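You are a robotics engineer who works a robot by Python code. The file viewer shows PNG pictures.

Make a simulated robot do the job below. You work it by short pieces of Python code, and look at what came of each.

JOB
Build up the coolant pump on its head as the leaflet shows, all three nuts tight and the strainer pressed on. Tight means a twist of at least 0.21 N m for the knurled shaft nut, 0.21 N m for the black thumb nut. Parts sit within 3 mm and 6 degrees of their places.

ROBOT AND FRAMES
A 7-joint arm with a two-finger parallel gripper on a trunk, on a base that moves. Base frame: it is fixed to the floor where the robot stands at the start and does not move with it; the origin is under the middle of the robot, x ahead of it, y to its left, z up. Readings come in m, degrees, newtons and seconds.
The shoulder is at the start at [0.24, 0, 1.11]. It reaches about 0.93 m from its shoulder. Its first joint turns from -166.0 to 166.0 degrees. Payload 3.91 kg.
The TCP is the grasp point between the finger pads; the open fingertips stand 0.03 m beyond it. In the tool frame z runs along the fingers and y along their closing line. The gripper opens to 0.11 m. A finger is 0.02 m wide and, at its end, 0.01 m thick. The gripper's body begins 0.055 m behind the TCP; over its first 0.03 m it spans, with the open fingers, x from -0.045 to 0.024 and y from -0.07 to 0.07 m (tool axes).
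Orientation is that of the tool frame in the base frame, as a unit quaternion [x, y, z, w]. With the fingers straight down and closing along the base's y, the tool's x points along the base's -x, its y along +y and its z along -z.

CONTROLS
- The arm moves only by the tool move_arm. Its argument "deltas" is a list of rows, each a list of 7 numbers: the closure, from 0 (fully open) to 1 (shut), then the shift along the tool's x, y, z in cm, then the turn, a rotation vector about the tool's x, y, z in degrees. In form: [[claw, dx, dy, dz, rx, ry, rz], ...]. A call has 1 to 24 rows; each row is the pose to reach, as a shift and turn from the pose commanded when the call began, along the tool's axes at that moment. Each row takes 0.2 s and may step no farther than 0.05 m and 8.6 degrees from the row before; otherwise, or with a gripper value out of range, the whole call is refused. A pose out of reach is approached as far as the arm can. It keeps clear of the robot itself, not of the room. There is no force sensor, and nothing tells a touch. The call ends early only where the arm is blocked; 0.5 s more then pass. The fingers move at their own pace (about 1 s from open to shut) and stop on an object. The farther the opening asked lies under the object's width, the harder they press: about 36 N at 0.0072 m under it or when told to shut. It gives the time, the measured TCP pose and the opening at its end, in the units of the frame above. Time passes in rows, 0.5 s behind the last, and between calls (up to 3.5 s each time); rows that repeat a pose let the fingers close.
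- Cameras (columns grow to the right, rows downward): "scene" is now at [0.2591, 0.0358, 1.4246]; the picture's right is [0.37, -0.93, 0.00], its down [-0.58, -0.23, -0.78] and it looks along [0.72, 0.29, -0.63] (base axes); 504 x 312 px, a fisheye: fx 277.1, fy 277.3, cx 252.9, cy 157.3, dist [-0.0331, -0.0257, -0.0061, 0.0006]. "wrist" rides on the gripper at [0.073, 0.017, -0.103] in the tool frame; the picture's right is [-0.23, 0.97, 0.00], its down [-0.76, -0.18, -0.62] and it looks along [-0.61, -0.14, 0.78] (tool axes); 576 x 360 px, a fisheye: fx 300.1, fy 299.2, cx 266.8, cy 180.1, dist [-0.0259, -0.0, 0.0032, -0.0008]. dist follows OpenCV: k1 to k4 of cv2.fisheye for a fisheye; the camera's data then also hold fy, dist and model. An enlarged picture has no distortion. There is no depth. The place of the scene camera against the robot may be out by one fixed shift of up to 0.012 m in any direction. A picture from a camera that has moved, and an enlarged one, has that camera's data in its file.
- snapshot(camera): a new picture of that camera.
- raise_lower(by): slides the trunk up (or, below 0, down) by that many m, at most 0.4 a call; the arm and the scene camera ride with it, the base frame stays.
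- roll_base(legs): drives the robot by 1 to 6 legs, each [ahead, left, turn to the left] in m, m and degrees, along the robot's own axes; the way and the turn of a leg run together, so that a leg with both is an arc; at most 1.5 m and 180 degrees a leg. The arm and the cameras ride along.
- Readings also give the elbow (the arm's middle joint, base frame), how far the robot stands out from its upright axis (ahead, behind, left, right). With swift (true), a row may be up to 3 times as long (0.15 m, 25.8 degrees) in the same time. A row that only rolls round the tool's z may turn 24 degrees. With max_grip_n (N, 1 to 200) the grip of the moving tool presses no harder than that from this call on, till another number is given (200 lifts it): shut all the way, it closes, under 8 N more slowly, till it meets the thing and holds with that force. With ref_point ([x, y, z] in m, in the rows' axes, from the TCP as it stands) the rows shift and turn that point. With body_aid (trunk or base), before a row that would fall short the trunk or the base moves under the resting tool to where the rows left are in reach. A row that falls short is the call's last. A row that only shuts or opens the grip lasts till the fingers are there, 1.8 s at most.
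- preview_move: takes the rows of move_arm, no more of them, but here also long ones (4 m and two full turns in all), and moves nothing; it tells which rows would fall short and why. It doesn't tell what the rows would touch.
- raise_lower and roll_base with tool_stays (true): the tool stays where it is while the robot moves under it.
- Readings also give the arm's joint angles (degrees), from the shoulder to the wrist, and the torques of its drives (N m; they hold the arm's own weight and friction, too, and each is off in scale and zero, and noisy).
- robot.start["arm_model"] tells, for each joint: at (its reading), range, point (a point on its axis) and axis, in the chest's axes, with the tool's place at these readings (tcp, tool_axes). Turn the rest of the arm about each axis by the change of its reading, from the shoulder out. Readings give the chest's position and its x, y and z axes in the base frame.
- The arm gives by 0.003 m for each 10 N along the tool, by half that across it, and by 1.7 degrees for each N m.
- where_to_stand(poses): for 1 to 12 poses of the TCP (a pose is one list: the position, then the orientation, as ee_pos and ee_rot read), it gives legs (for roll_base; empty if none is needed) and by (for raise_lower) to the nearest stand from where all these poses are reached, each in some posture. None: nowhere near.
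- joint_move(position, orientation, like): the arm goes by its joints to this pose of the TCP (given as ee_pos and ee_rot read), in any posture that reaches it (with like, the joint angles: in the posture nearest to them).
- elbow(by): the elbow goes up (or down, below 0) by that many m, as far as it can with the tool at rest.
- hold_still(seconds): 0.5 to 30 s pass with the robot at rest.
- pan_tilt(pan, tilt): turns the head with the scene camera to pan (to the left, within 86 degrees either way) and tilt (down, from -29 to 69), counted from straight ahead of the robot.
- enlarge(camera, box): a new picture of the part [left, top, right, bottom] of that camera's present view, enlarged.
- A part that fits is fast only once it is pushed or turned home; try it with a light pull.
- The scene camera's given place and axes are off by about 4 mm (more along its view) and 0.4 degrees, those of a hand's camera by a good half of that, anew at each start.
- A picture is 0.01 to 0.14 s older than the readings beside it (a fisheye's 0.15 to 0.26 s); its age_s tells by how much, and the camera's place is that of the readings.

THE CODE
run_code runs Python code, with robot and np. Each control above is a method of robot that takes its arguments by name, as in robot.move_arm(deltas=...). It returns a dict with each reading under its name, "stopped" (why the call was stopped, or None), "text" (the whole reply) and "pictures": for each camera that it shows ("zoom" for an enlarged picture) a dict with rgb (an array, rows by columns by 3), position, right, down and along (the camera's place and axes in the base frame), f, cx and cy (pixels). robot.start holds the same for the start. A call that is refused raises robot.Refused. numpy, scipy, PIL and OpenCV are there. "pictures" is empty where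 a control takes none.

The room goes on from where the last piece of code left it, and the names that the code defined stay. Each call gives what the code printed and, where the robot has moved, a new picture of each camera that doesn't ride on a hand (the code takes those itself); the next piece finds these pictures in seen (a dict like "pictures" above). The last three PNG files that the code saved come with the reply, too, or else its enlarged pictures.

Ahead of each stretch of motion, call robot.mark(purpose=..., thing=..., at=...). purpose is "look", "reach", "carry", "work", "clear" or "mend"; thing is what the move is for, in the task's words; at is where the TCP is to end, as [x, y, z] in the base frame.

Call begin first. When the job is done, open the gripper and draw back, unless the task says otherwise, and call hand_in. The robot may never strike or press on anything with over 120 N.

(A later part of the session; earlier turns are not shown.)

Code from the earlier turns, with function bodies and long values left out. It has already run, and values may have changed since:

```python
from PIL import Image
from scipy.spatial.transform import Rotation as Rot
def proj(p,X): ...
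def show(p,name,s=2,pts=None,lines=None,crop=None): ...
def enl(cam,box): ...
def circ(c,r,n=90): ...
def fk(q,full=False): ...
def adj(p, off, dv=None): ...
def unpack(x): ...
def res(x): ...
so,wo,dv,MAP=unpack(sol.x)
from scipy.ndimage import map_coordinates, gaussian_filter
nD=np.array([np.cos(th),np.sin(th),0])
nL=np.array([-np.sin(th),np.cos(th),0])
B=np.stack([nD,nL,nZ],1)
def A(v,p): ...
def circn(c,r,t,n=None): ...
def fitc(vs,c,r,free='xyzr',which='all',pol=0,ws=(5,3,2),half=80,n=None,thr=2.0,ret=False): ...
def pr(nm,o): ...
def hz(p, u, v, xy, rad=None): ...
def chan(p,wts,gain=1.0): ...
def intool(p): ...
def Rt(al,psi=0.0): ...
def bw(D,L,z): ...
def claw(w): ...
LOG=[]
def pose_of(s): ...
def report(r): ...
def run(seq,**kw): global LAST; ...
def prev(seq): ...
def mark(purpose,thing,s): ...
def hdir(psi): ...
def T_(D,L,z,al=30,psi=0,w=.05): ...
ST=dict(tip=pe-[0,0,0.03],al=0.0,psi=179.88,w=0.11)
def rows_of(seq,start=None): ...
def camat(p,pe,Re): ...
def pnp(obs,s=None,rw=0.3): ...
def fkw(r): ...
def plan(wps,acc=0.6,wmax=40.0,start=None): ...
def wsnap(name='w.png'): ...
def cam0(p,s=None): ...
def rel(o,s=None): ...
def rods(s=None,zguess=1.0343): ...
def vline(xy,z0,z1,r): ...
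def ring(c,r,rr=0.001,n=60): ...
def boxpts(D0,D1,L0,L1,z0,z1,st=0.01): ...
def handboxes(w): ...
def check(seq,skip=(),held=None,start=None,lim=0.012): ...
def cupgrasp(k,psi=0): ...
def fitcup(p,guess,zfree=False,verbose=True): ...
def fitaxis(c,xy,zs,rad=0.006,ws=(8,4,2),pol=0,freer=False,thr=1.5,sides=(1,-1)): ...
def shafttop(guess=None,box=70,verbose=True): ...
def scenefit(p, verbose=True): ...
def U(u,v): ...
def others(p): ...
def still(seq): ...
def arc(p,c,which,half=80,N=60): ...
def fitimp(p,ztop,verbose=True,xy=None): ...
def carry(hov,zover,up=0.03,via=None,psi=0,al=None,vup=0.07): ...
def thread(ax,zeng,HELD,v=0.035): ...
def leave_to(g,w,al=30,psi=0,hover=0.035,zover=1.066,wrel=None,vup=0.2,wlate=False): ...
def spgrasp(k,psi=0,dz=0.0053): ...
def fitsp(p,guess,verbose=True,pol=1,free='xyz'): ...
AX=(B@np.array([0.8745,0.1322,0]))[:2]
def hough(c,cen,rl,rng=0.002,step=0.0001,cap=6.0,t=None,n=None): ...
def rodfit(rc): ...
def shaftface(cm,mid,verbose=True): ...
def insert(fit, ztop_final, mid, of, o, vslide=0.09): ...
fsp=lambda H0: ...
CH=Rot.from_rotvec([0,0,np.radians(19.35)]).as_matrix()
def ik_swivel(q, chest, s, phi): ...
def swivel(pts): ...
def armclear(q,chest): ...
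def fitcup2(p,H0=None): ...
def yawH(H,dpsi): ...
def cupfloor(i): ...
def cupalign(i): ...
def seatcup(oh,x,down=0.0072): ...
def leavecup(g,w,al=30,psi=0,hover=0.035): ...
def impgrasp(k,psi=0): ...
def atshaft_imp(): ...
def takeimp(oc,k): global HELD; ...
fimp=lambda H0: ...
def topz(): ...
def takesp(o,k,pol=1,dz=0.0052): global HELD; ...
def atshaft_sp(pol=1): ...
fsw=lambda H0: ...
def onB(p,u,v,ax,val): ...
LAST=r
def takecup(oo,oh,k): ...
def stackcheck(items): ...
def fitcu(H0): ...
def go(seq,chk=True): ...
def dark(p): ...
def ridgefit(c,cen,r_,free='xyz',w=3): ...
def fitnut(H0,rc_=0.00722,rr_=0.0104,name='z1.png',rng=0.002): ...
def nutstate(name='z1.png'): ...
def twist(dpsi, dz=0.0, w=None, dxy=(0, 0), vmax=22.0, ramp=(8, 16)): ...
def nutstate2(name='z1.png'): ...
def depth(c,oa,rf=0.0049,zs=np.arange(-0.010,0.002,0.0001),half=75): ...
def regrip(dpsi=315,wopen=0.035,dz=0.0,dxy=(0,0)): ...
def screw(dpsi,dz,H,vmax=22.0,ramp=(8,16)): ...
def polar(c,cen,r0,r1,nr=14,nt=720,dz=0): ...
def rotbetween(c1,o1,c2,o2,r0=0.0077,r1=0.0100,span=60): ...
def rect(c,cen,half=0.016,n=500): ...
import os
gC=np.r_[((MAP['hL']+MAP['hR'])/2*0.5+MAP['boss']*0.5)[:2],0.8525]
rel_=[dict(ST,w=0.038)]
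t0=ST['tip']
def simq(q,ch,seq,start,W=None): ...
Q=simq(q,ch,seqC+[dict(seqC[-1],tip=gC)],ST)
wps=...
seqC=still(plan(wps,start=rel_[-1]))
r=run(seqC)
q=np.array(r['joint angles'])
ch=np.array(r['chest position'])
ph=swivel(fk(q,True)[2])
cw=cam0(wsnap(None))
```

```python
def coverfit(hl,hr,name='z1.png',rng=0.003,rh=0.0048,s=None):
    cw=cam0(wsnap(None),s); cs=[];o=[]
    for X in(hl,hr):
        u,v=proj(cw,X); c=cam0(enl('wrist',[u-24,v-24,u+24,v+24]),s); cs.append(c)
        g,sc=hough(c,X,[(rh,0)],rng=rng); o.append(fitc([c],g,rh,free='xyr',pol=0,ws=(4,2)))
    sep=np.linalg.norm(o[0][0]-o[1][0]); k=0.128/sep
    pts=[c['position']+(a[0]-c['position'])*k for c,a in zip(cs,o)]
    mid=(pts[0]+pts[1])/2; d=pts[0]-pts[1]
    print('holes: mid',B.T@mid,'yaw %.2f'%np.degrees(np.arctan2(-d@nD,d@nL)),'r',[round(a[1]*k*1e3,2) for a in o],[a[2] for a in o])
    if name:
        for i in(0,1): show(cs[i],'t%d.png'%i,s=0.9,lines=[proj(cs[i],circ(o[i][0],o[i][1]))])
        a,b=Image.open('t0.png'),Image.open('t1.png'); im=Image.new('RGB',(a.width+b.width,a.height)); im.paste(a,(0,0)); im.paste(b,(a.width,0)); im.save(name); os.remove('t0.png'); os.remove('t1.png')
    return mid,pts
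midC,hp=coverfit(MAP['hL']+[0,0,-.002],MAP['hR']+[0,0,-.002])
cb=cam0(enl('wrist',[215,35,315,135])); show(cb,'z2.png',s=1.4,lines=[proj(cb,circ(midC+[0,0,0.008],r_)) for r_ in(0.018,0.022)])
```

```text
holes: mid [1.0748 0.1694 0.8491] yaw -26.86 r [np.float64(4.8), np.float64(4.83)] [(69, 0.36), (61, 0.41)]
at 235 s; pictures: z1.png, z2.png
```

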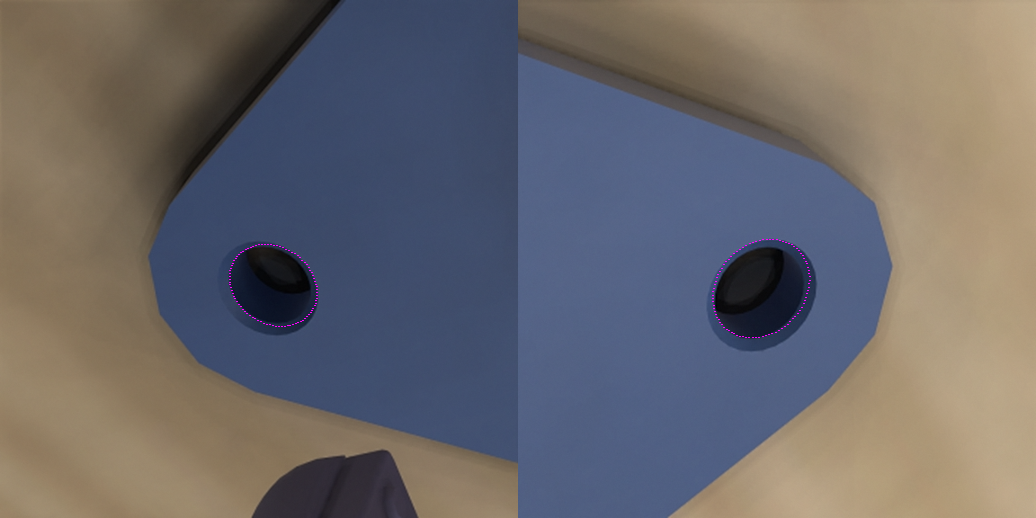

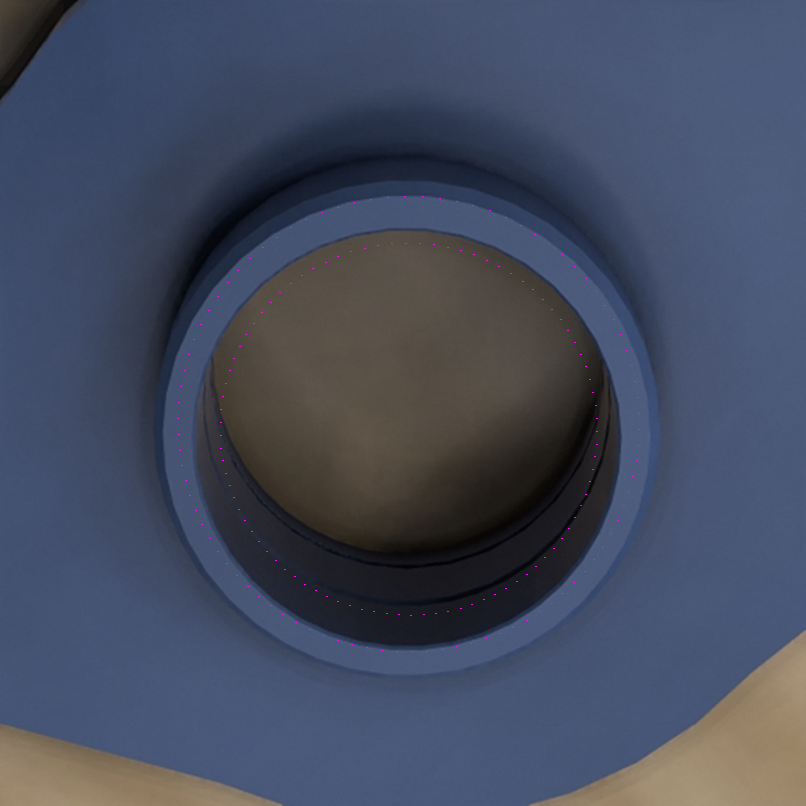

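```python
def edgescore(c,cen,rl,t=None,sig=0.8):
    if '_g' not in c:
        im=np.stack([gaussian_filter(c['rgb'][...,k].astype(float),sig) for k in range(3)],-1); c['_g']=np.gradient(im,axis=(0,1))
    gy,gx=c['_g']; t=np.linspace(0,2*np.pi,120,endpoint=False) if t is None else t; sc=0
    for r_,dz in rl:
        q=proj(c,circn(np.array(cen)+[0,0,dz],r_,t)); tg_=proj(c,circn(np.array(cen)+[0,0,dz],r_,t+.01))-q; nr=np.stack([tg_[:,1],-tg_[:,0]],1); nr/=np.linalg.norm(nr,axis=1)[:,None]
        v=sum((map_coordinates(gx[...,k],[q[:,1],q[:,0]],order=1)*nr[:,0]+map_coordinates(gy[...,k],[q[:,1],q[:,0]],order=1)*nr[:,1])**2 for k in range(3))
        sc+=(3*np.tanh(np.sqrt(v/3)/3)).mean()
    return sc
from scipy.optimize import minimize
def holefit(c,X,rng=0.002,rl=None):
    rl=rl or RLH
    g,sc=hough(c,X,rl,rng=rng,cap=3.0)
    s_=minimize(lambda x:-edgescore(c,g+np.r_[x*1e-4,0],rl),np.zeros(2),method='Nelder-Mead',options=dict(initial_simplex=[[0,0],[.6,0],[0,.6]],xatol=.02))
    return g+np.r_[s_.x*1e-4,0],round(-s_.fun,2)
cw=cam0(wsnap(None)); hc=[]
for X in hp:
    u,v=proj(cw,X); c=cam0(enl('wrist',[u-24,v-24,u+24,v+24])); hc.append(c)
    best=None
    for ro in(0.0052,0.0054,0.0056):
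        for ri in(0.0044,0.0046,0.0048):
            g,sc=holefit(c,X,0.001,[(ro,0),(ri,ri-ro)])
            if best is None or sc>best[0]: best=(sc,ro,ri,g)
    s_=minimize(lambda x:-edgescore(c,best[3]+np.r_[x[:2]*1e-4,0],[(best[1]+x[2]*1e-4,0),(best[2]+x[3]*1e-4,best[2]-best[1]+x[4]*1e-4)]),np.zeros(5),method='Nelder-Mead',options=dict(initial_simplex=np.r_[np.zeros((1,5)),np.eye(5)*.6]))
    print(best,s_.x.round(2),-s_.fun)
for nm,r_ in(('in',0.020),('out',0.023)):
    for z in(0.010,0.012):
        o=fitc([cb],midC+[0,0,z],r_,free='zr',pol=0,ws=(6,3,2),thr=1.0); print(nm,(o[0][2]-midC[2])*1e3,o[1]*1e3,o[2])
```

```text
(np.float64(5.56), 0.0054, 0.0044, array([0.9647, 0.5827, 0.8491])) [-0.1  -0.3   0.98  0.67  0.74] 5.699155926418463
(np.float64(5.85), 0.0054, 0.0044, array([0.9477, 0.4551, 0.8491])) [-0.15 -0.07  0.87  0.69  0.36] 5.9403853706583405
in 10.998495045735467 20.11520535340489 (99, 0.34)
in 11.013449281644938 20.11838485532303 (100, 0.36)
out 11.295888159762345 22.93998317882337 (107, 0.8)
out 11.291934323803154 22.935828084500788 (106, 0.81)
at 235 s; pictures: 501_zoom.png, 502_zoom.png
```

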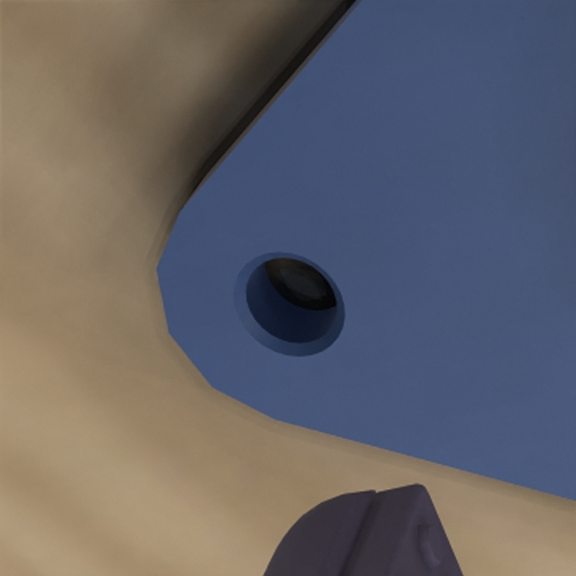

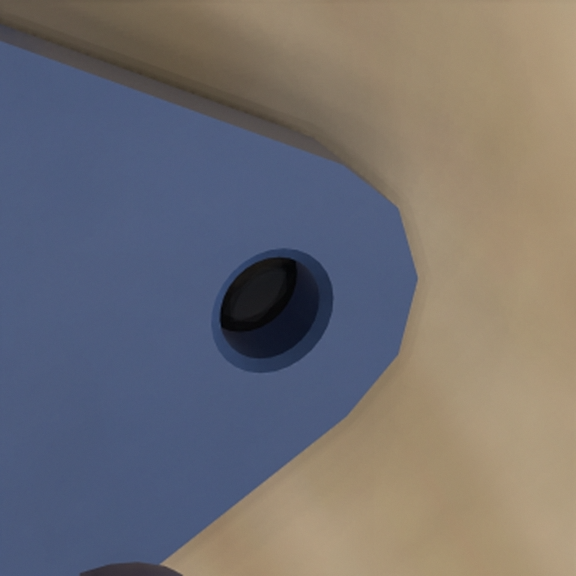

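```python
RLH=[(0.0055,0),(0.0045,-0.001)]
def coverfit(hl,hr,name='z1.png',rng=0.003,s=None):
    cw=cam0(wsnap(None),s); cs=[];o=[]
    for X in(hl,hr):
        u,v=proj(cw,X); c=cam0(enl('wrist',[u-26,v-26,u+26,v+26]),s); cs.append(c); o.append(holefit(c,X,rng))
    for it in range(2):
        k=0.128/np.linalg.norm(o[0][0]-o[1][0]); pts=[c['position']+(a[0]-c['position'])*k for c,a in zip(cs,o)]
        if it==0: o=[holefit(c,X,0.0004) for c,X in zip(cs,pts)]
    mid=(pts[0]+pts[1])/2; d=pts[0]-pts[1]; yaw=np.degrees(np.arctan2(-d@nD,d@nL))
    print('holes: mid',B.T@mid,'rel',rel([mid],s),'yaw %.2f'%yaw,[a[1] for a in o])
    if name:
        ims=[]
        for i in(0,1): show(cs[i],name,s=0.9,lines=[proj(cs[i],circ(pts[i]+[0,0,dz],r_)) for r_,dz in RLH]); ims.append(np.array(Image.open(name)))
        Image.fromarray(np.concatenate(ims,1)).save(name)
    return mid,pts,yaw
midC,hp,yawC=coverfit(*hp)
oi=fitc([cb],midC+[0,0,0.011],0.020,free='xyz',pol=0,ws=(4,3,2),thr=1.0); print('bore',B.T@oi[0],oi[2])
oi=fitc([cb],midC+[0,0,0.011],0.020,free='zr',pol=0,ws=(4,3,2),thr=1.0); print('bore',B.T@oi[0],oi[1],oi[2])
show(cb,'z2.png',s=1.4,lines=[proj(cb,circ(oi[0],r_)) for r_ in(oi[1],0.023)]+[proj(cb,circ(midC,0.024))])
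```

```text
holes: mid [1.0749 0.1697 0.8503] rel [ -1.6    1.22 -72.22] yaw -27.11 [np.float64(5.63), np.float64(5.94)]
bore [1.0753 0.1691 0.862 ] (102, 0.19)
bore [1.0749 0.1697 0.8601] 0.020247083512649092 (120, 0.32)
at 235 s; pictures: z1.png, z2.png
```

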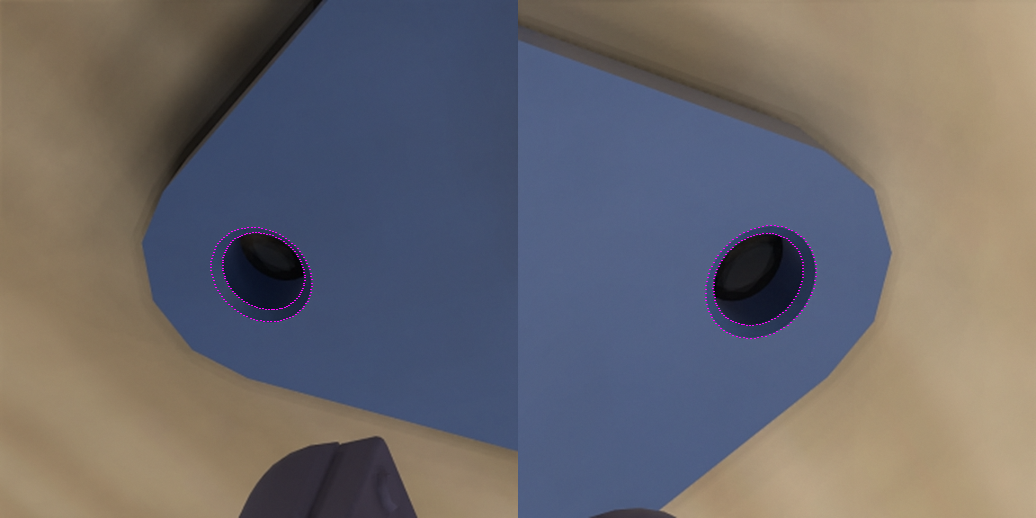

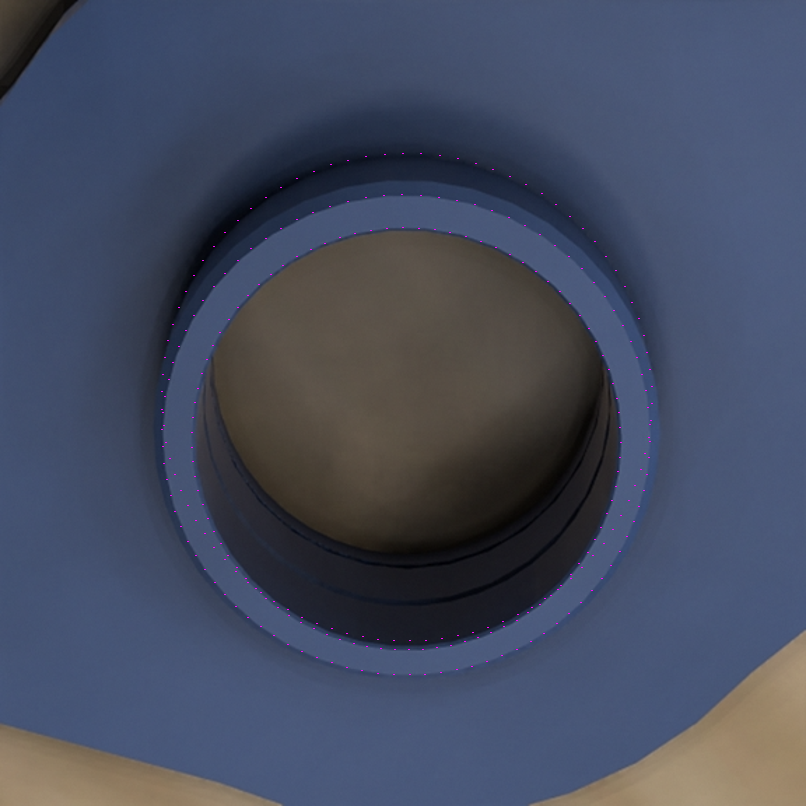

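```python
gC=np.r_[midC[:2],midC[2]+0.0022]
seq=still(plan([dict(tip=gC+[0,0,0.02],psi=yawC,v=0.12,r=0.01),dict(tip=gC,v=0.05)],acc=0.4))
mark('reach','blue cover',seq[-1])
r=run(seq)
q=np.array(r['joint angles']); ch=np.array(r['chest position']); print('swivel',swivel(fk(q,True)[2]),armclear(q,ch))
m1,hp1,y1=coverfit(*hp)
e=m1-ST['tip']
if np.hypot(*e[:2])<0.002 and -0.0035<e[2]<-0.0005:
    r=run([dict(ST,w=0.0)],max_grip_n=200)
    m2,hp2,y2=coverfit(*hp1)
cw=cam0(wsnap(None)); show(cw,'w.png',s=1.8)
```

```text
t 236.7 stop None | meas-cmd DLz mm [0.7 1.5 0.3] rot [-0.01  0.26  0.27] open 61.9 tip [1.0749 0.1697 0.8525]
   q [38.9, 97.1, -102.0, 75.7, -79.9, 80.4, 61.8] tau [0.14, 20.11, 9.62, -1.52, -0.27, -0.11, 0.16] elbow [ 0.7653 -0.0051  1.1425] chest z 1.1062
   TEXT ["joints allow a turn about the tool's z of: [110.0, -230.0]"]
swivel 13.816226770547 (np.float64(0.095), array([ 0.764, -0.005,  1.143]))
holes: mid [1.0753 0.169  0.8478] rel [ 0.45 -0.69 -4.66] yaw -27.17 [np.float64(5.76), np.float64(5.83)]
at 237 s; pictures: scene, z1.png, w.png
```

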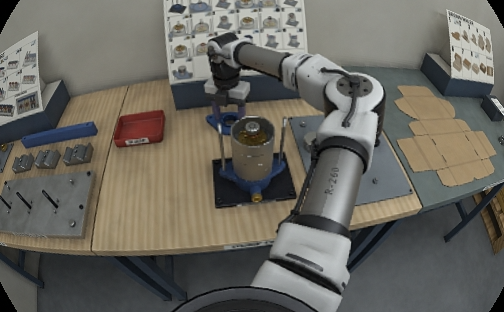

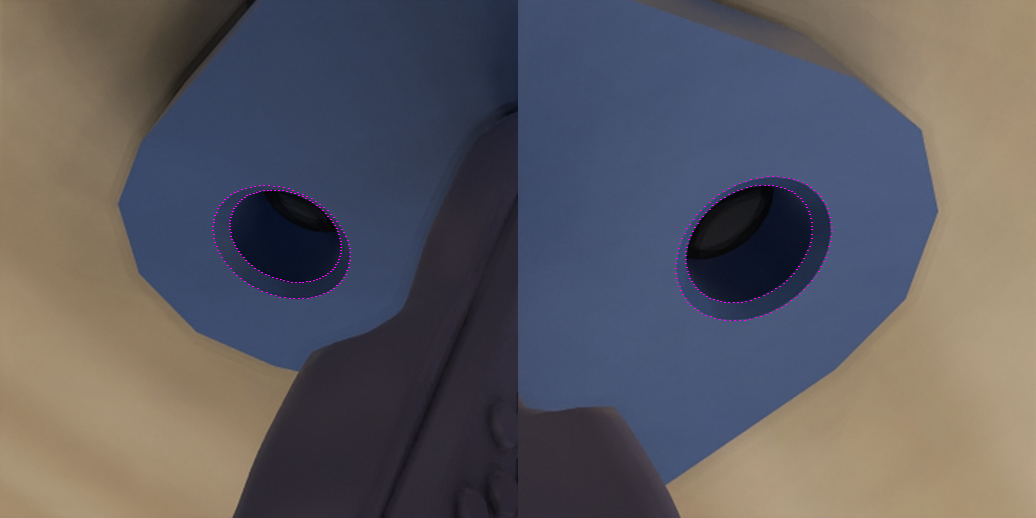

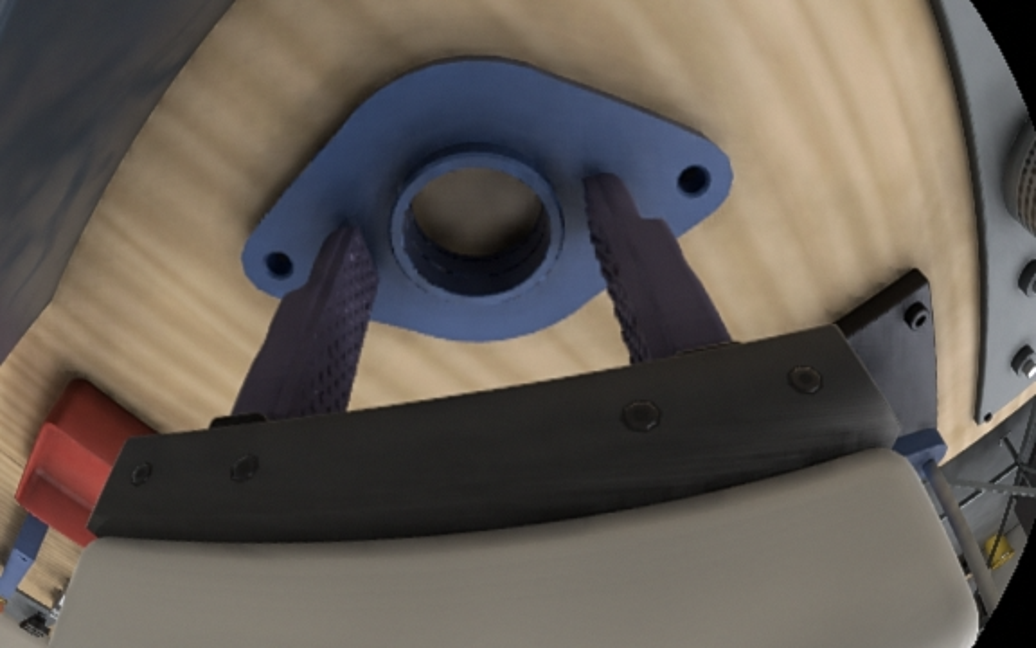

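```python
s1=dict(ST,tip=np.r_[m1[:2],ST['tip'][2]-0.003])
r=run([s1,dict(s1,w=0.0)],max_grip_n=200)
m2,hp2,y2=coverfit(*hp1)
HC=m2-ST['tip']
cw=cam0(wsnap(None)); show(cw,'w.png',s=1.8)
```

```text
t 238.1 stop None | meas-cmd DLz mm [-0.7  0.   4.7] rot [ 0.17 -0.2   0.04] open 47.5 tip [1.0753 0.169  0.8495]
   q [39.1, 97.0, -102.0, 75.6, -80.0, 80.1, 61.9] tau [-0.39, 17.18, 7.53, -1.38, -0.15, -0.05, 0.14] elbow [ 0.7656 -0.0076  1.1434] chest z 1.1063
   TEXT ["joints allow a turn about the tool's z of: [110.0, -230.0]"]
holes: mid [1.075  0.1692 0.8481] rel [-0.28  0.21 -1.35] yaw -26.96 [np.float64(5.69), np.float64(5.91)]
at 238 s; pictures: scene, z1.png, w.png
```

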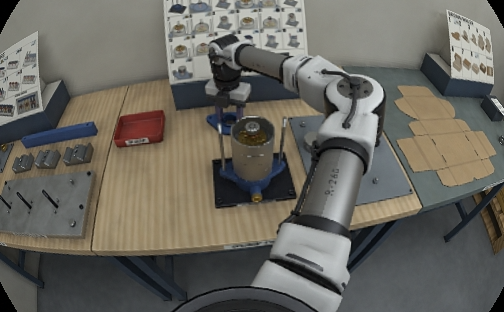

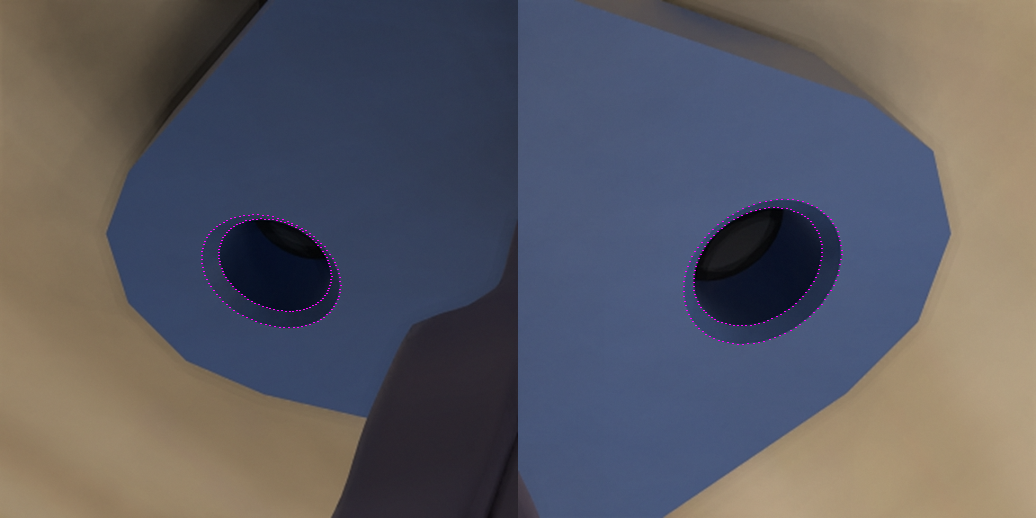

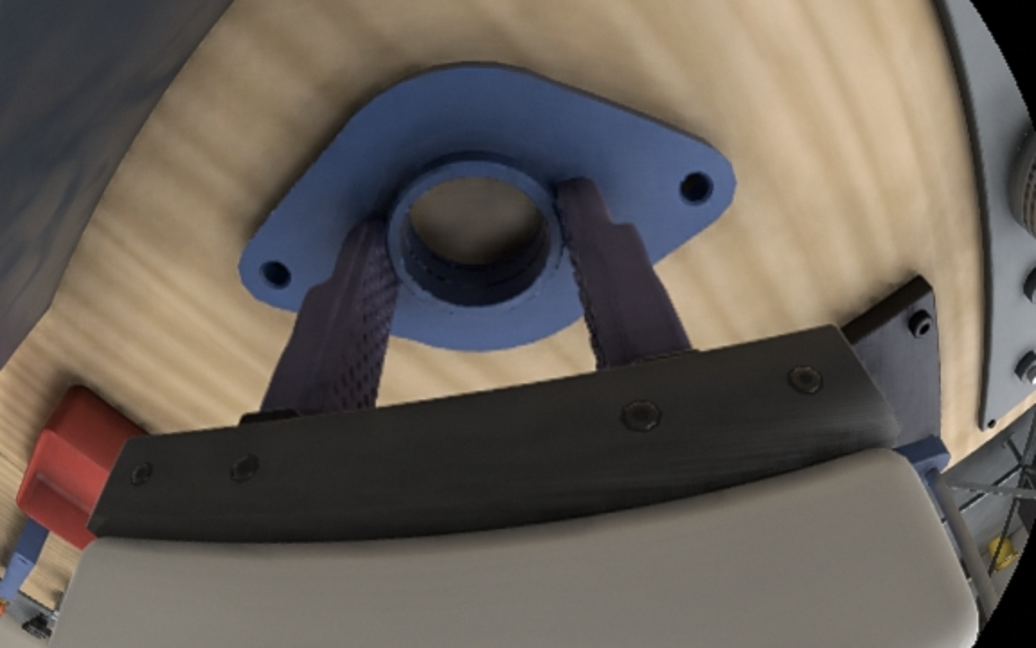

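```python
dyaw=y2-ST['psi']; psiP=0-dyaw; HCp=yawH(HC,psiP-ST['psi']); print(dyaw,HCp)
t0=ST['tip']; hov=np.r_[bw(0.8740,0.1310,0)[:2]-HCp[:2],1.068]
wps=[dict(tip=t0+[0,0,0.03],v=0.06,r=0.012),dict(tip=np.r_[(t0+0.2*(hov-t0))[:2],1.085],psi=-14,r=0.10,v=0.2),dict(tip=np.r_[(t0+0.93*(hov-t0))[:2],1.082],psi=psiP,r=0.015,v=0.16),dict(tip=hov,v=0.06)]
seq=still(plan(wps,acc=0.45))
check(seq,held=(0.024,0.082,-0.0145,0.009),lim=0.03)
print([(B.T@s['tip']).round(3).tolist() for s in seq])
mark('carry','blue cover',dict(seq[-1],tip=np.r_[hov[:2],1.0185]))
r=go(seq)
m3,hp3,y3=coverfit(*[ST['tip']+yawH(X-t0,psiP-yawC) for X in hp2])
cw=cam0(wsnap(None)); show(cw,'w.png',s=1.8,pts=[proj(cw,MAP[k]) for k in('sBL','sBR','rodL','rodR')],lines=[proj(cw,circ([*AX,1.007],0.0445))])
show(enl('scene',[205,85,305,185]),'z2.png',s=1.8)
```

```text
0.1484552872805267 [-0.0003 -0.0001 -0.0013]
clear(mm,row): {'stand/part': (18.7, 1), 'board/part': (27.3, 4), 'rodL/part': (17.5, 14), 'rodR/part': (17.5, 14)}
[[1.075, 0.169, 0.858], [1.075, 0.169, 0.869], [1.073, 0.169, 0.891], [1.066, 0.167, 0.927], [1.059, 0.166, 0.965], [1.051, 0.164, 1.002], [1.038, 0.162, 1.037], [1.017, 0.158, 1.065], [0.988, 0.153, 1.08], [0.958, 0.147, 1.083], [0.927, 0.141, 1.083], [0.898, 0.135, 1.082], [0.88, 0.132, 1.074], [0.874, 0.131, 1.068], [0.874, 0.131, 1.068]]
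15 every row is in reach
t 241.3 stop None | meas-cmd DLz mm [-0.4  0.9  0.4] rot [-0.09  0.13 -0.24] open 47.5 tip [0.8743 0.1309 1.068 ]
   q [70.3, 112.0, -73.6, 112.5, -63.4, 95.6, 47.1] tau [-0.59, 14.18, 11.01, -5.09, -0.21, 0.01, 0.14] elbow [ 0.6064 -0.1064  1.2518] chest z 1.1078
   TEXT ["joints allow a turn about the tool's z of: [40.0, -220.0]"]
holes: mid [0.874  0.131  1.0667] rel [-0.33  0.06 -1.33] yaw 0.02 [np.float64(5.87), np.float64(5.94)]
at 241 s; pictures: scene, z1.png, w.png, z2.png
```

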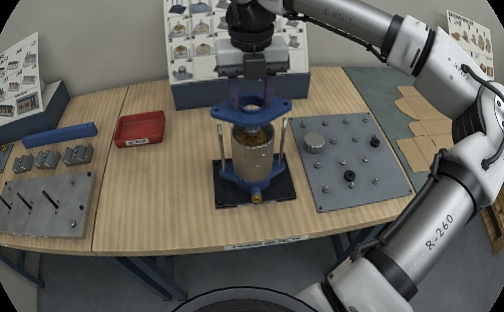

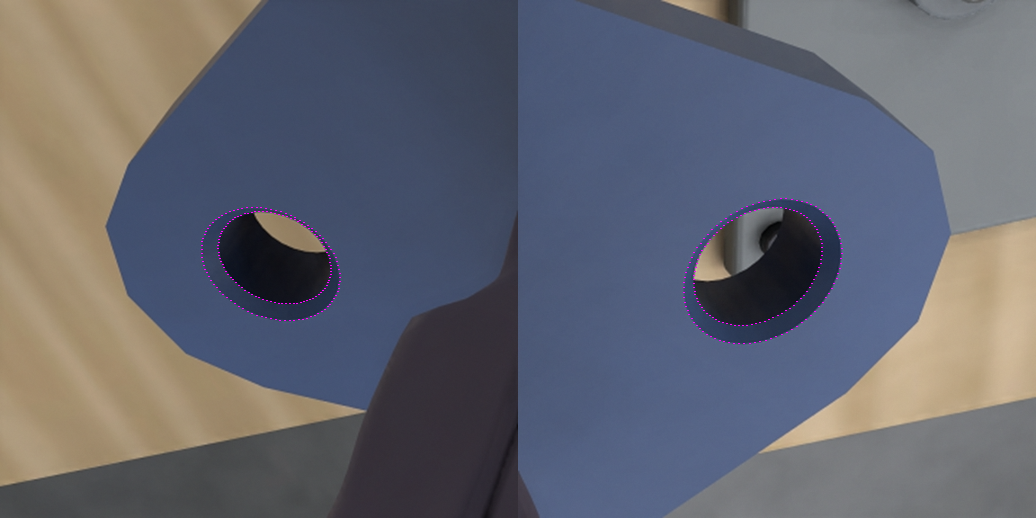

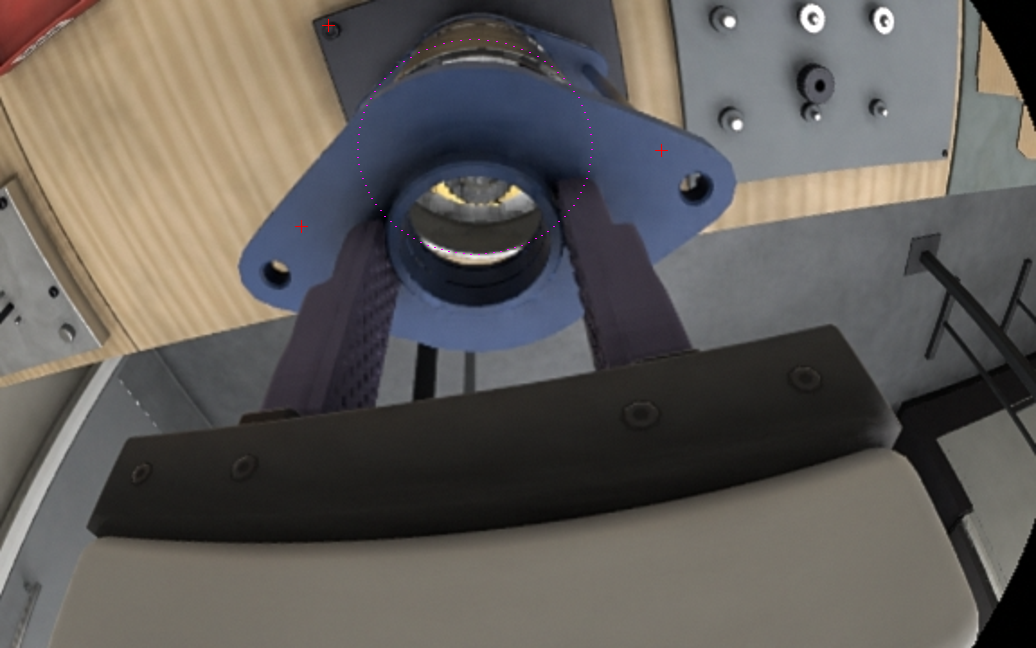

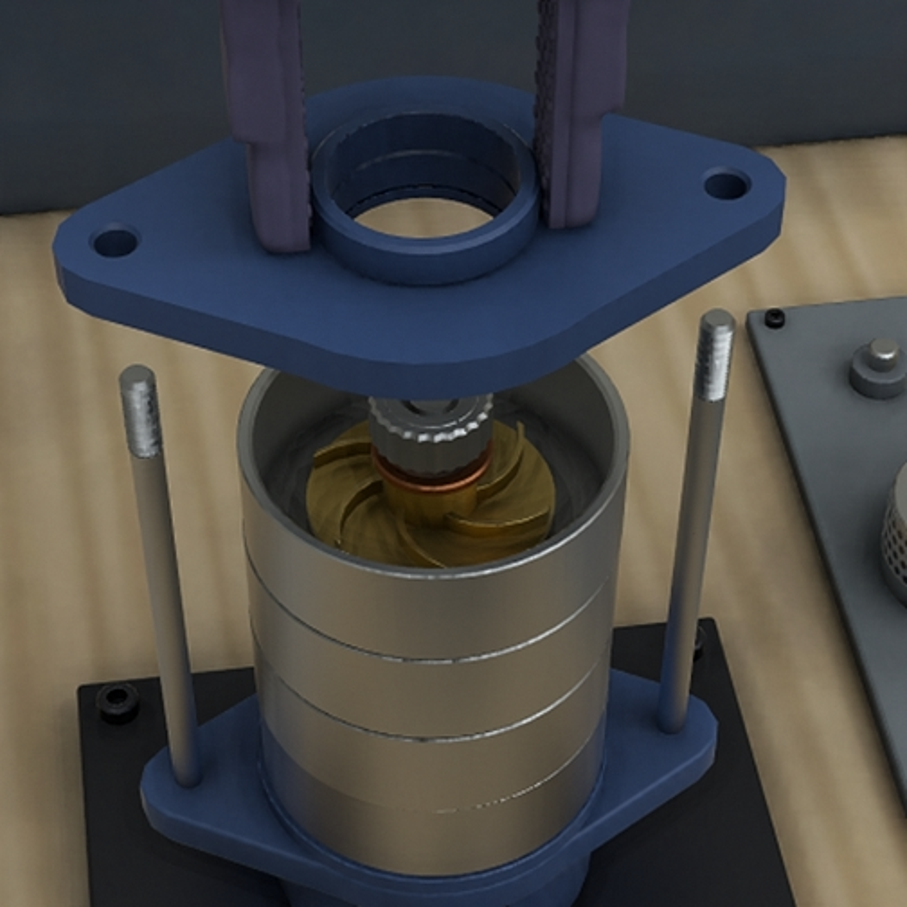

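```python
p=enl('scene',[205,85,305,185]); cs=scenefit(p)
ro=[fitc([cs],MAP[k],0.003,free='xy',pol=0,ws=(4,2)) for k in('rodL','rodR')]
ho=[holefit(cs,X,0.006) for X in hp3]
for a,b in zip(ro,ho): print('rod',(B.T@a[0]).round(4),a[2],'hole',(B.T@b[0]).round(4),b[1],'diff',(B.T@(b[0]-a[0])*1e3).round(1))
print('sep rods',np.linalg.norm(ro[0][0]-ro[1][0]),'holes',np.linalg.norm(ho[0][0]-ho[1][0]))
show(cs,'z2.png',s=1.8,lines=[proj(cs,circ(a[0],0.003)) for a in ro]+[proj(cs,circ(a[0],0.0055)) for a in ho]+[proj(cs,circ([*AX,1.007],0.0445))])
cz=cam0(enl('wrist',[170,0,350,170])); show(cz,'z1.png',s=1.7,lines=[proj(cz,circ([*AX,1.007],r_,360)) for r_ in(0.041,0.0445)],pts=[proj(cz,MAP['sBL'])])
```

```text
scene fit 3 [ 0.2 -0.2 -0.6  0.3  0.3 -0.1]
rod [0.8738 0.1958 1.0343] (100, 0.11) hole [0.8795 0.1968 1.0667] 5.64 diff [ 5.8  1.  32.4]
rod [0.8739 0.0678 1.0343] (109, 0.14) hole [0.8801 0.0674 1.0667] 5.77 diff [ 6.2 -0.3 32.4]
sep rods 0.12803266825173937 holes 0.12934357561405663
at 241 s; pictures: z2.png, z1.png
```

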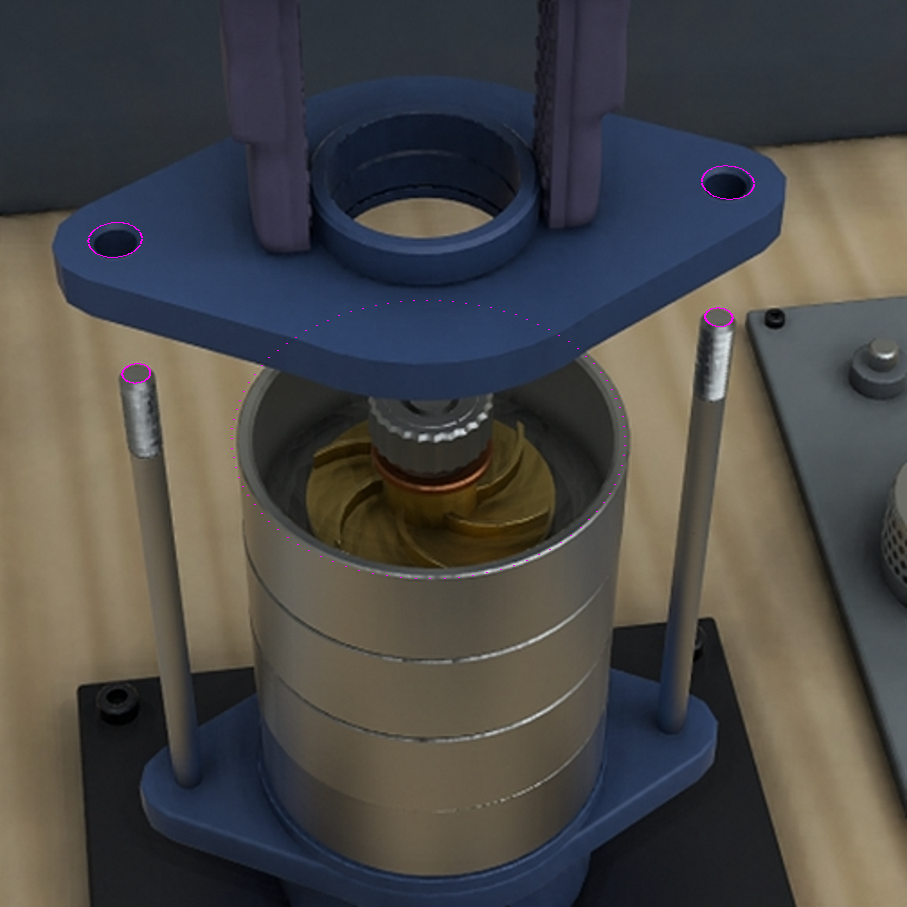

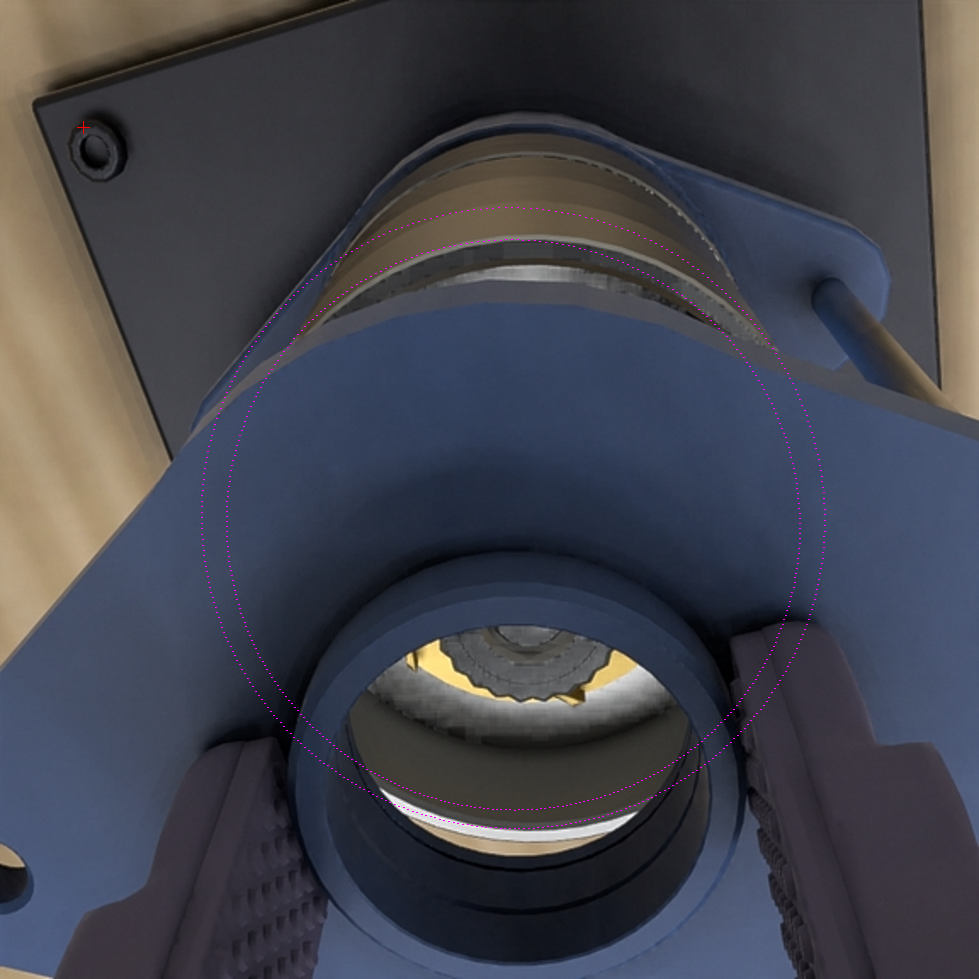

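```python
r=robot.hold_still(seconds=0.5); report(r)
def coverscene(hp_,zoff=0.0,name='z2.png'):
    p=enl('scene',[205,85,305,185]); cs=scenefit(p)
    ro=[fitc([cs],MAP[k],0.003,free='xy',pol=0,ws=(4,2)) for k in('rodL','rodR')]
    ho=[holefit(cs,X+[0,0,zoff],0.006) for X in hp_]
    k=np.linalg.norm(ro[0][0]-ro[1][0])/np.linalg.norm(ho[0][0]-ho[1][0])
    for a,b in zip(ro,ho): print(' at given z diff',(B.T@(b[0]-a[0])*1e3).round(1),' by scale',(B.T@(cs['position']+(b[0]-cs['position'])*k-a[0])*1e3).round(1))
    if name: show(cs,name,s=1.8,lines=[proj(cs,circ(a[0],0.003)) for a in ro]+[proj(cs,circ(a[0],0.0055)) for a in ho])
    return cs,ro,ho
cs,ro,ho=coverscene(hp3,name=None)
cz=cam0(enl('wrist',[170,0,350,170])); show(cz,'z1.png',s=1.7,lines=[proj(cz,circ([*AX,1.007],r_,360)) for r_ in(0.041,0.0445)],pts=[proj(cz,MAP['sBL'])])
```

```text
t 241.8 stop None | meas-cmd DLz mm [0.1 0.8 0.1] rot [-0.11  0.02  0.35] open 47.5 tip [0.8743 0.1309 1.068 ]
   q [70.2, 111.9, -73.7, 112.4, -63.5, 95.7, 46.6] tau [-0.18, 14.24, 11.75, -5.1, -0.13, -0.08, 0.15] elbow [ 0.6075 -0.1083  1.2504] chest z 1.1078
scene fit 3 [ 0.2 -0.1 -0.4  0.3  0.2 -0.2]
 at given z diff [-0.2 -0.4 32.4]  by scale [-0.4 -0.4 32.6]
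 at given z diff [ 0.7 -0.5 32.4]  by scale [ 0.5 -0.4 32.5]
at 242 s; pictures: scene, z1.png
```

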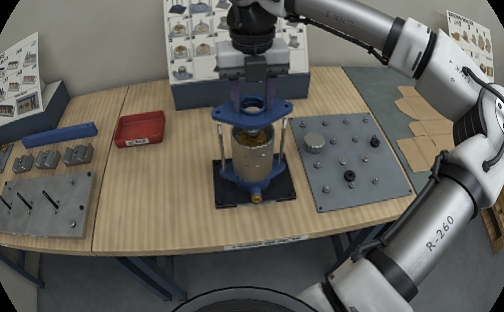

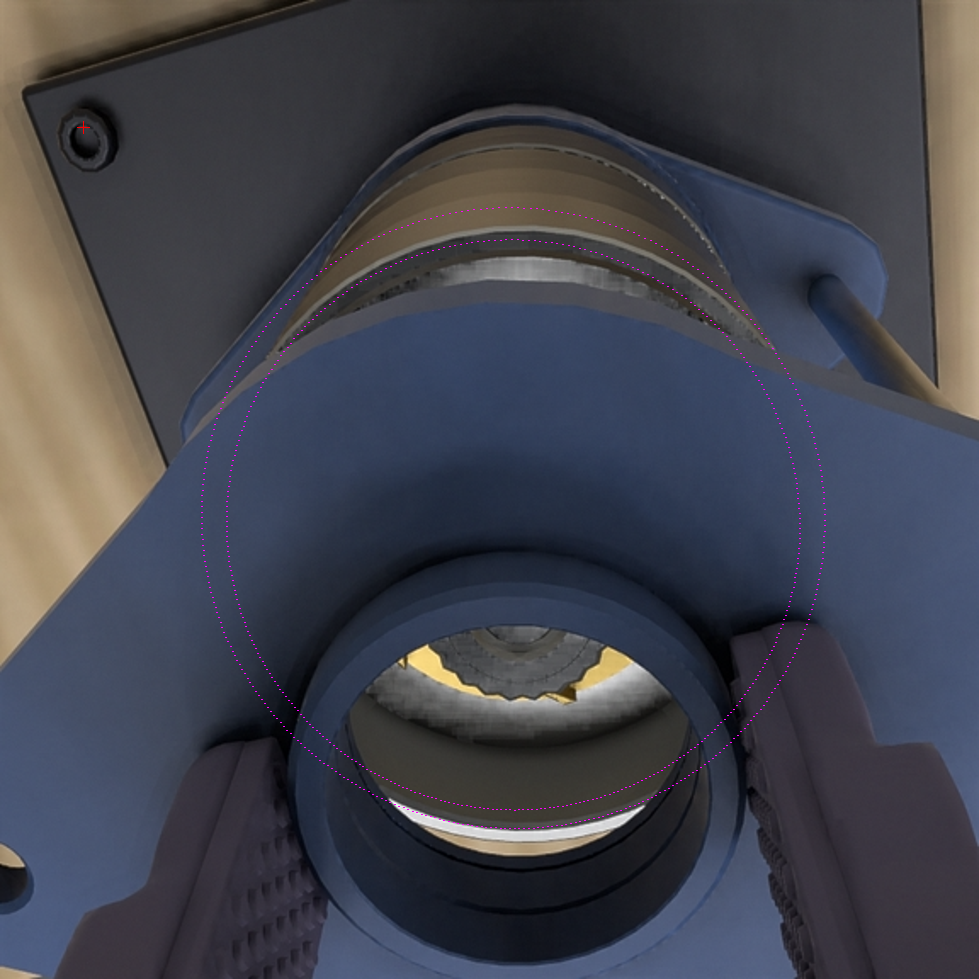

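```python
cn=cam0(enl('wrist',[230,85,300,155]))
t=arc(cn,np.r_[AX,1.0194],'far',50,50)
g,sc=hough(cn,np.r_[AX,1.0194],[(0.0105,0),(0.00729,0)],rng=0.004,t=t); print('nut',B.T@g,sc)
g2,sc=hough(cn,np.r_[AX,1.007],[(0.044,0),(0.0421,0)],rng=0.004,t=arc(cn,np.r_[AX,1.007],'far',20,50)); print('near rim',B.T@g2,sc)
show(cn,'z1.png',s=1.5,lines=[proj(cn,circ(g,r_,180)) for r_ in(0.0105,0.00729,0.014)]+[proj(cn,circ(g2,r_,720)) for r_ in(0.041,0.0421,0.044)])
cr=cam0(enl('wrist',[215,0,325,70]))
for r_ in(0.0445,0.044,0.0435):
    o=fitc([cr],np.r_[AX-0.002*nD[:2],1.007],r_,free='xy',which='near',half=45,pol=0,ws=(6,3,2)); print(r_,B.T@o[0],o[2])
show(cr,'z2.png',s=1.6,lines=[proj(cr,circ(o[0],r_,360)) for r_ in(0.041,0.0435)])
```

```text
nut [0.8719 0.1318 1.0194] (8.3, 4.98)
near rim [0.8714 0.1315 1.007 ] (12.0, 11.98)
0.0445 [0.8722 0.1318 1.007 ] (38, 0.54)
0.044 [0.8722 0.1312 1.007 ] (60, 0.28)
0.0435 [0.8727 0.1312 1.007 ] (47, 0.34)
at 242 s; pictures: z1.png, z2.png
```

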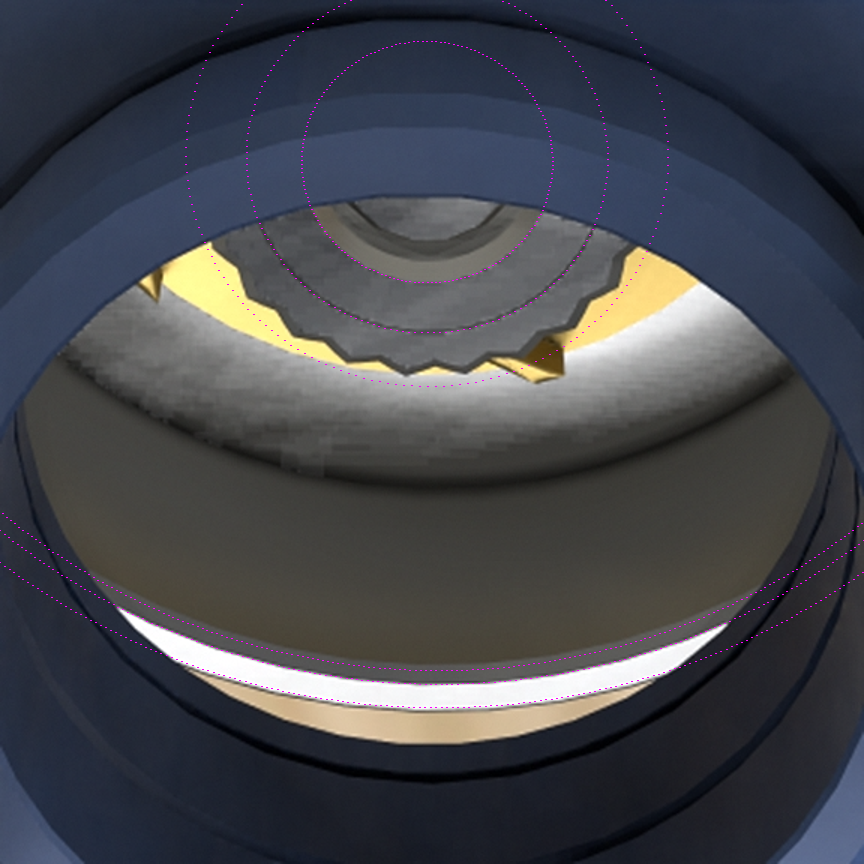

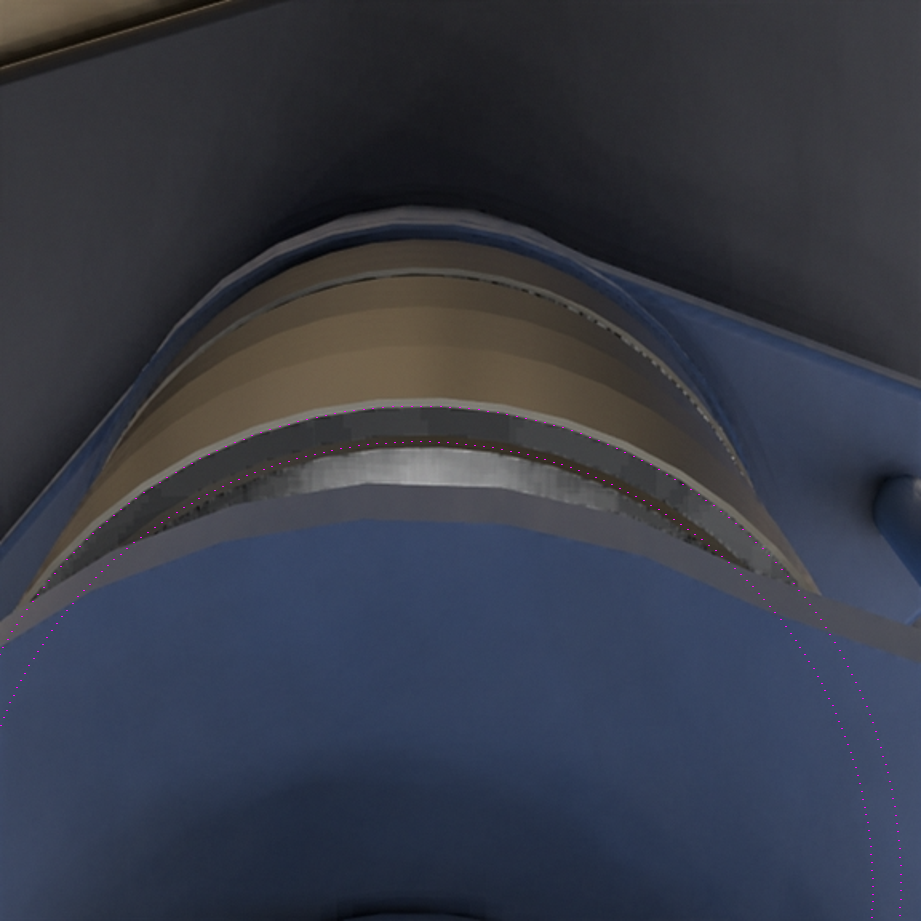

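```python
def marks(keys,name='z1.png'):
    cw=cam0(wsnap(None)); obs=[]; ims=[]
    for k,r_ in keys:
        u,v=proj(cw,MAP[k])
        if not(14<u<562 and 14<v<346): print(k,'out',u,v); continue
        c=cam0(enl('wrist',[u-14,v-14,u+14,v+14]))
        g,sc=hough(c,MAP[k],[(r_,0)],rng=0.005,step=0.0002); o=fitc([c],g,r_,free='xyr',pol=0,ws=(3,2))
        print(k,(B.T@(o[0]-MAP[k])*1e3).round(1),round(o[1]*1e3,2),o[2],sc); obs.append((k,c,proj(c,o[0])))
        show(c,name,s=300/c['rgb'].shape[0],lines=[proj(c,circ(o[0],o[1]))],pts=[proj(c,MAP[k])]); ims.append(np.array(Image.open(name))[:290,:290])
    Image.fromarray(np.concatenate(ims,1)).save(name); return obs
obs=marks([('sBL',0.0027),('w1',0.003),('w2',0.003),('pegA',0.003),('pegB',0.003),('cu',0.005),('thA',0.005)])
```

```text
sBL out 182.26885485920798 13.917177304206831
w1 out 454.04416940542814 8.900570735984815
w2 out 493.89350075351854 10.577232428361953
pegA [-2.3  0.7  0. ] 2.96 (84, 0.37) (4.68, 4.21)
pegB [-2.2  1.1  0. ] 2.9 (90, 0.47) (4.79, 4.19)
cu out 406.0358775230531 9.789704766918959
thA [-2.4  0.6  0. ] 5.26 (120, 0.09) (4.61, 4.43)
at 242 s; pictures: z1.png
```

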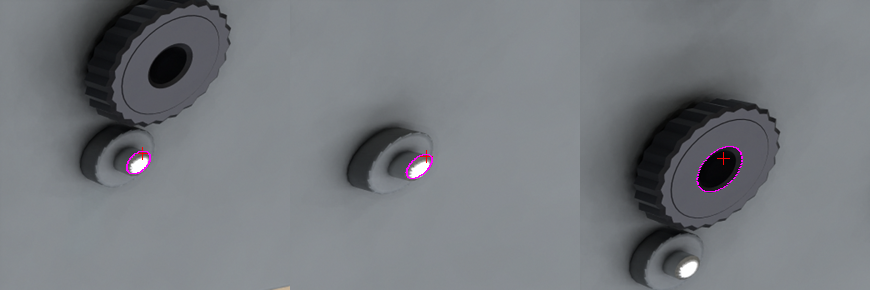

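```python
r=robot.hold_still(seconds=0.5); report(r)
cn=cam0(enl('wrist',[230,85,300,155]))
t=arc(cn,np.r_[AX,1.0194],'far',50,50)
g,sc=hough(cn,np.r_[AX,1.0194],[(0.0105,0),(0.00729,0)],rng=0.004,t=t); print('nut',B.T@g,sc)
cs,ro,ho=coverscene(hp3,name=None)
ims=[]
for k,X in zip(('rodL','rodR'),ho):
    ps=robot.snapshot(camera='scene')['pictures']['scene']; u,v=proj(adj(ps,so),(MAP[k]+X[0])/2)
    z=enl('scene',[u-16,v-16,u+16,v+16]); c=dict(z)
    # same correction as the wide picture
    c0=adj(z,so); c['position']=cs['position']
    p0=adj(enl('scene',[205,85,305,185]),so); dR=np.stack([cs[a] for a in('right','down','along')],1)@np.stack([p0[a] for a in('right','down','along')],1).T
    for a in('right','down','along'): c[a]=dR@c0[a]
    a_=fitc([c],MAP[k],0.003,free='xy',pol=0,ws=(6,3,2)); b_=holefit(c,X[0],0.002); print(k,(B.T@(b_[0]-a_[0])*1e3).round(1),a_[2],b_[1])
    show(c,'z2.png',s=1.3,lines=[proj(c,circ(a_[0],0.003,40)),proj(c,circ(b_[0],0.0055,40)),proj(c,circ(b_[0]-[0,0,.001],0.0045,40))]); ims.append(np.array(Image.open('z2.png')))
Image.fromarray(np.concatenate(ims,1)).save('z2.png'); print(B.T@cs['position'])
```

```text
t 242.3 stop None | meas-cmd DLz mm [1.7 1.4 1.5] rot [-0.11  0.02  0.35] open 47.5 tip [0.8743 0.1309 1.068 ]
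   q [70.2, 111.9, -73.7, 112.4, -63.5, 95.7, 46.6] tau [0.13, 14.39, 11.94, -4.86, -0.13, -0.03, 0.11] elbow [ 0.6075 -0.1083  1.2504] chest z 1.1078
nut [0.8717 0.1319 1.0194] (8.46, 5.08)
scene fit 3 [ 0.3 -0.2 -0.5  0.3  0.2 -0.2]
 at given z diff [-0.5 -0.5 32.4]  by scale [-0.3 -0.5 32.3]
 at given z diff [ 0.8 -0.5 32.4]  by scale [ 1.  -0.5 32.2]
rodL [-0.4 -0.5 32.4] (104, 0.22) 5.58
rodR [ 0.9 -0.4 32.4] (105, 0.19) 5.63
[0.4868 0.1856 1.3943]
at 242 s; pictures: scene, z2.png
```

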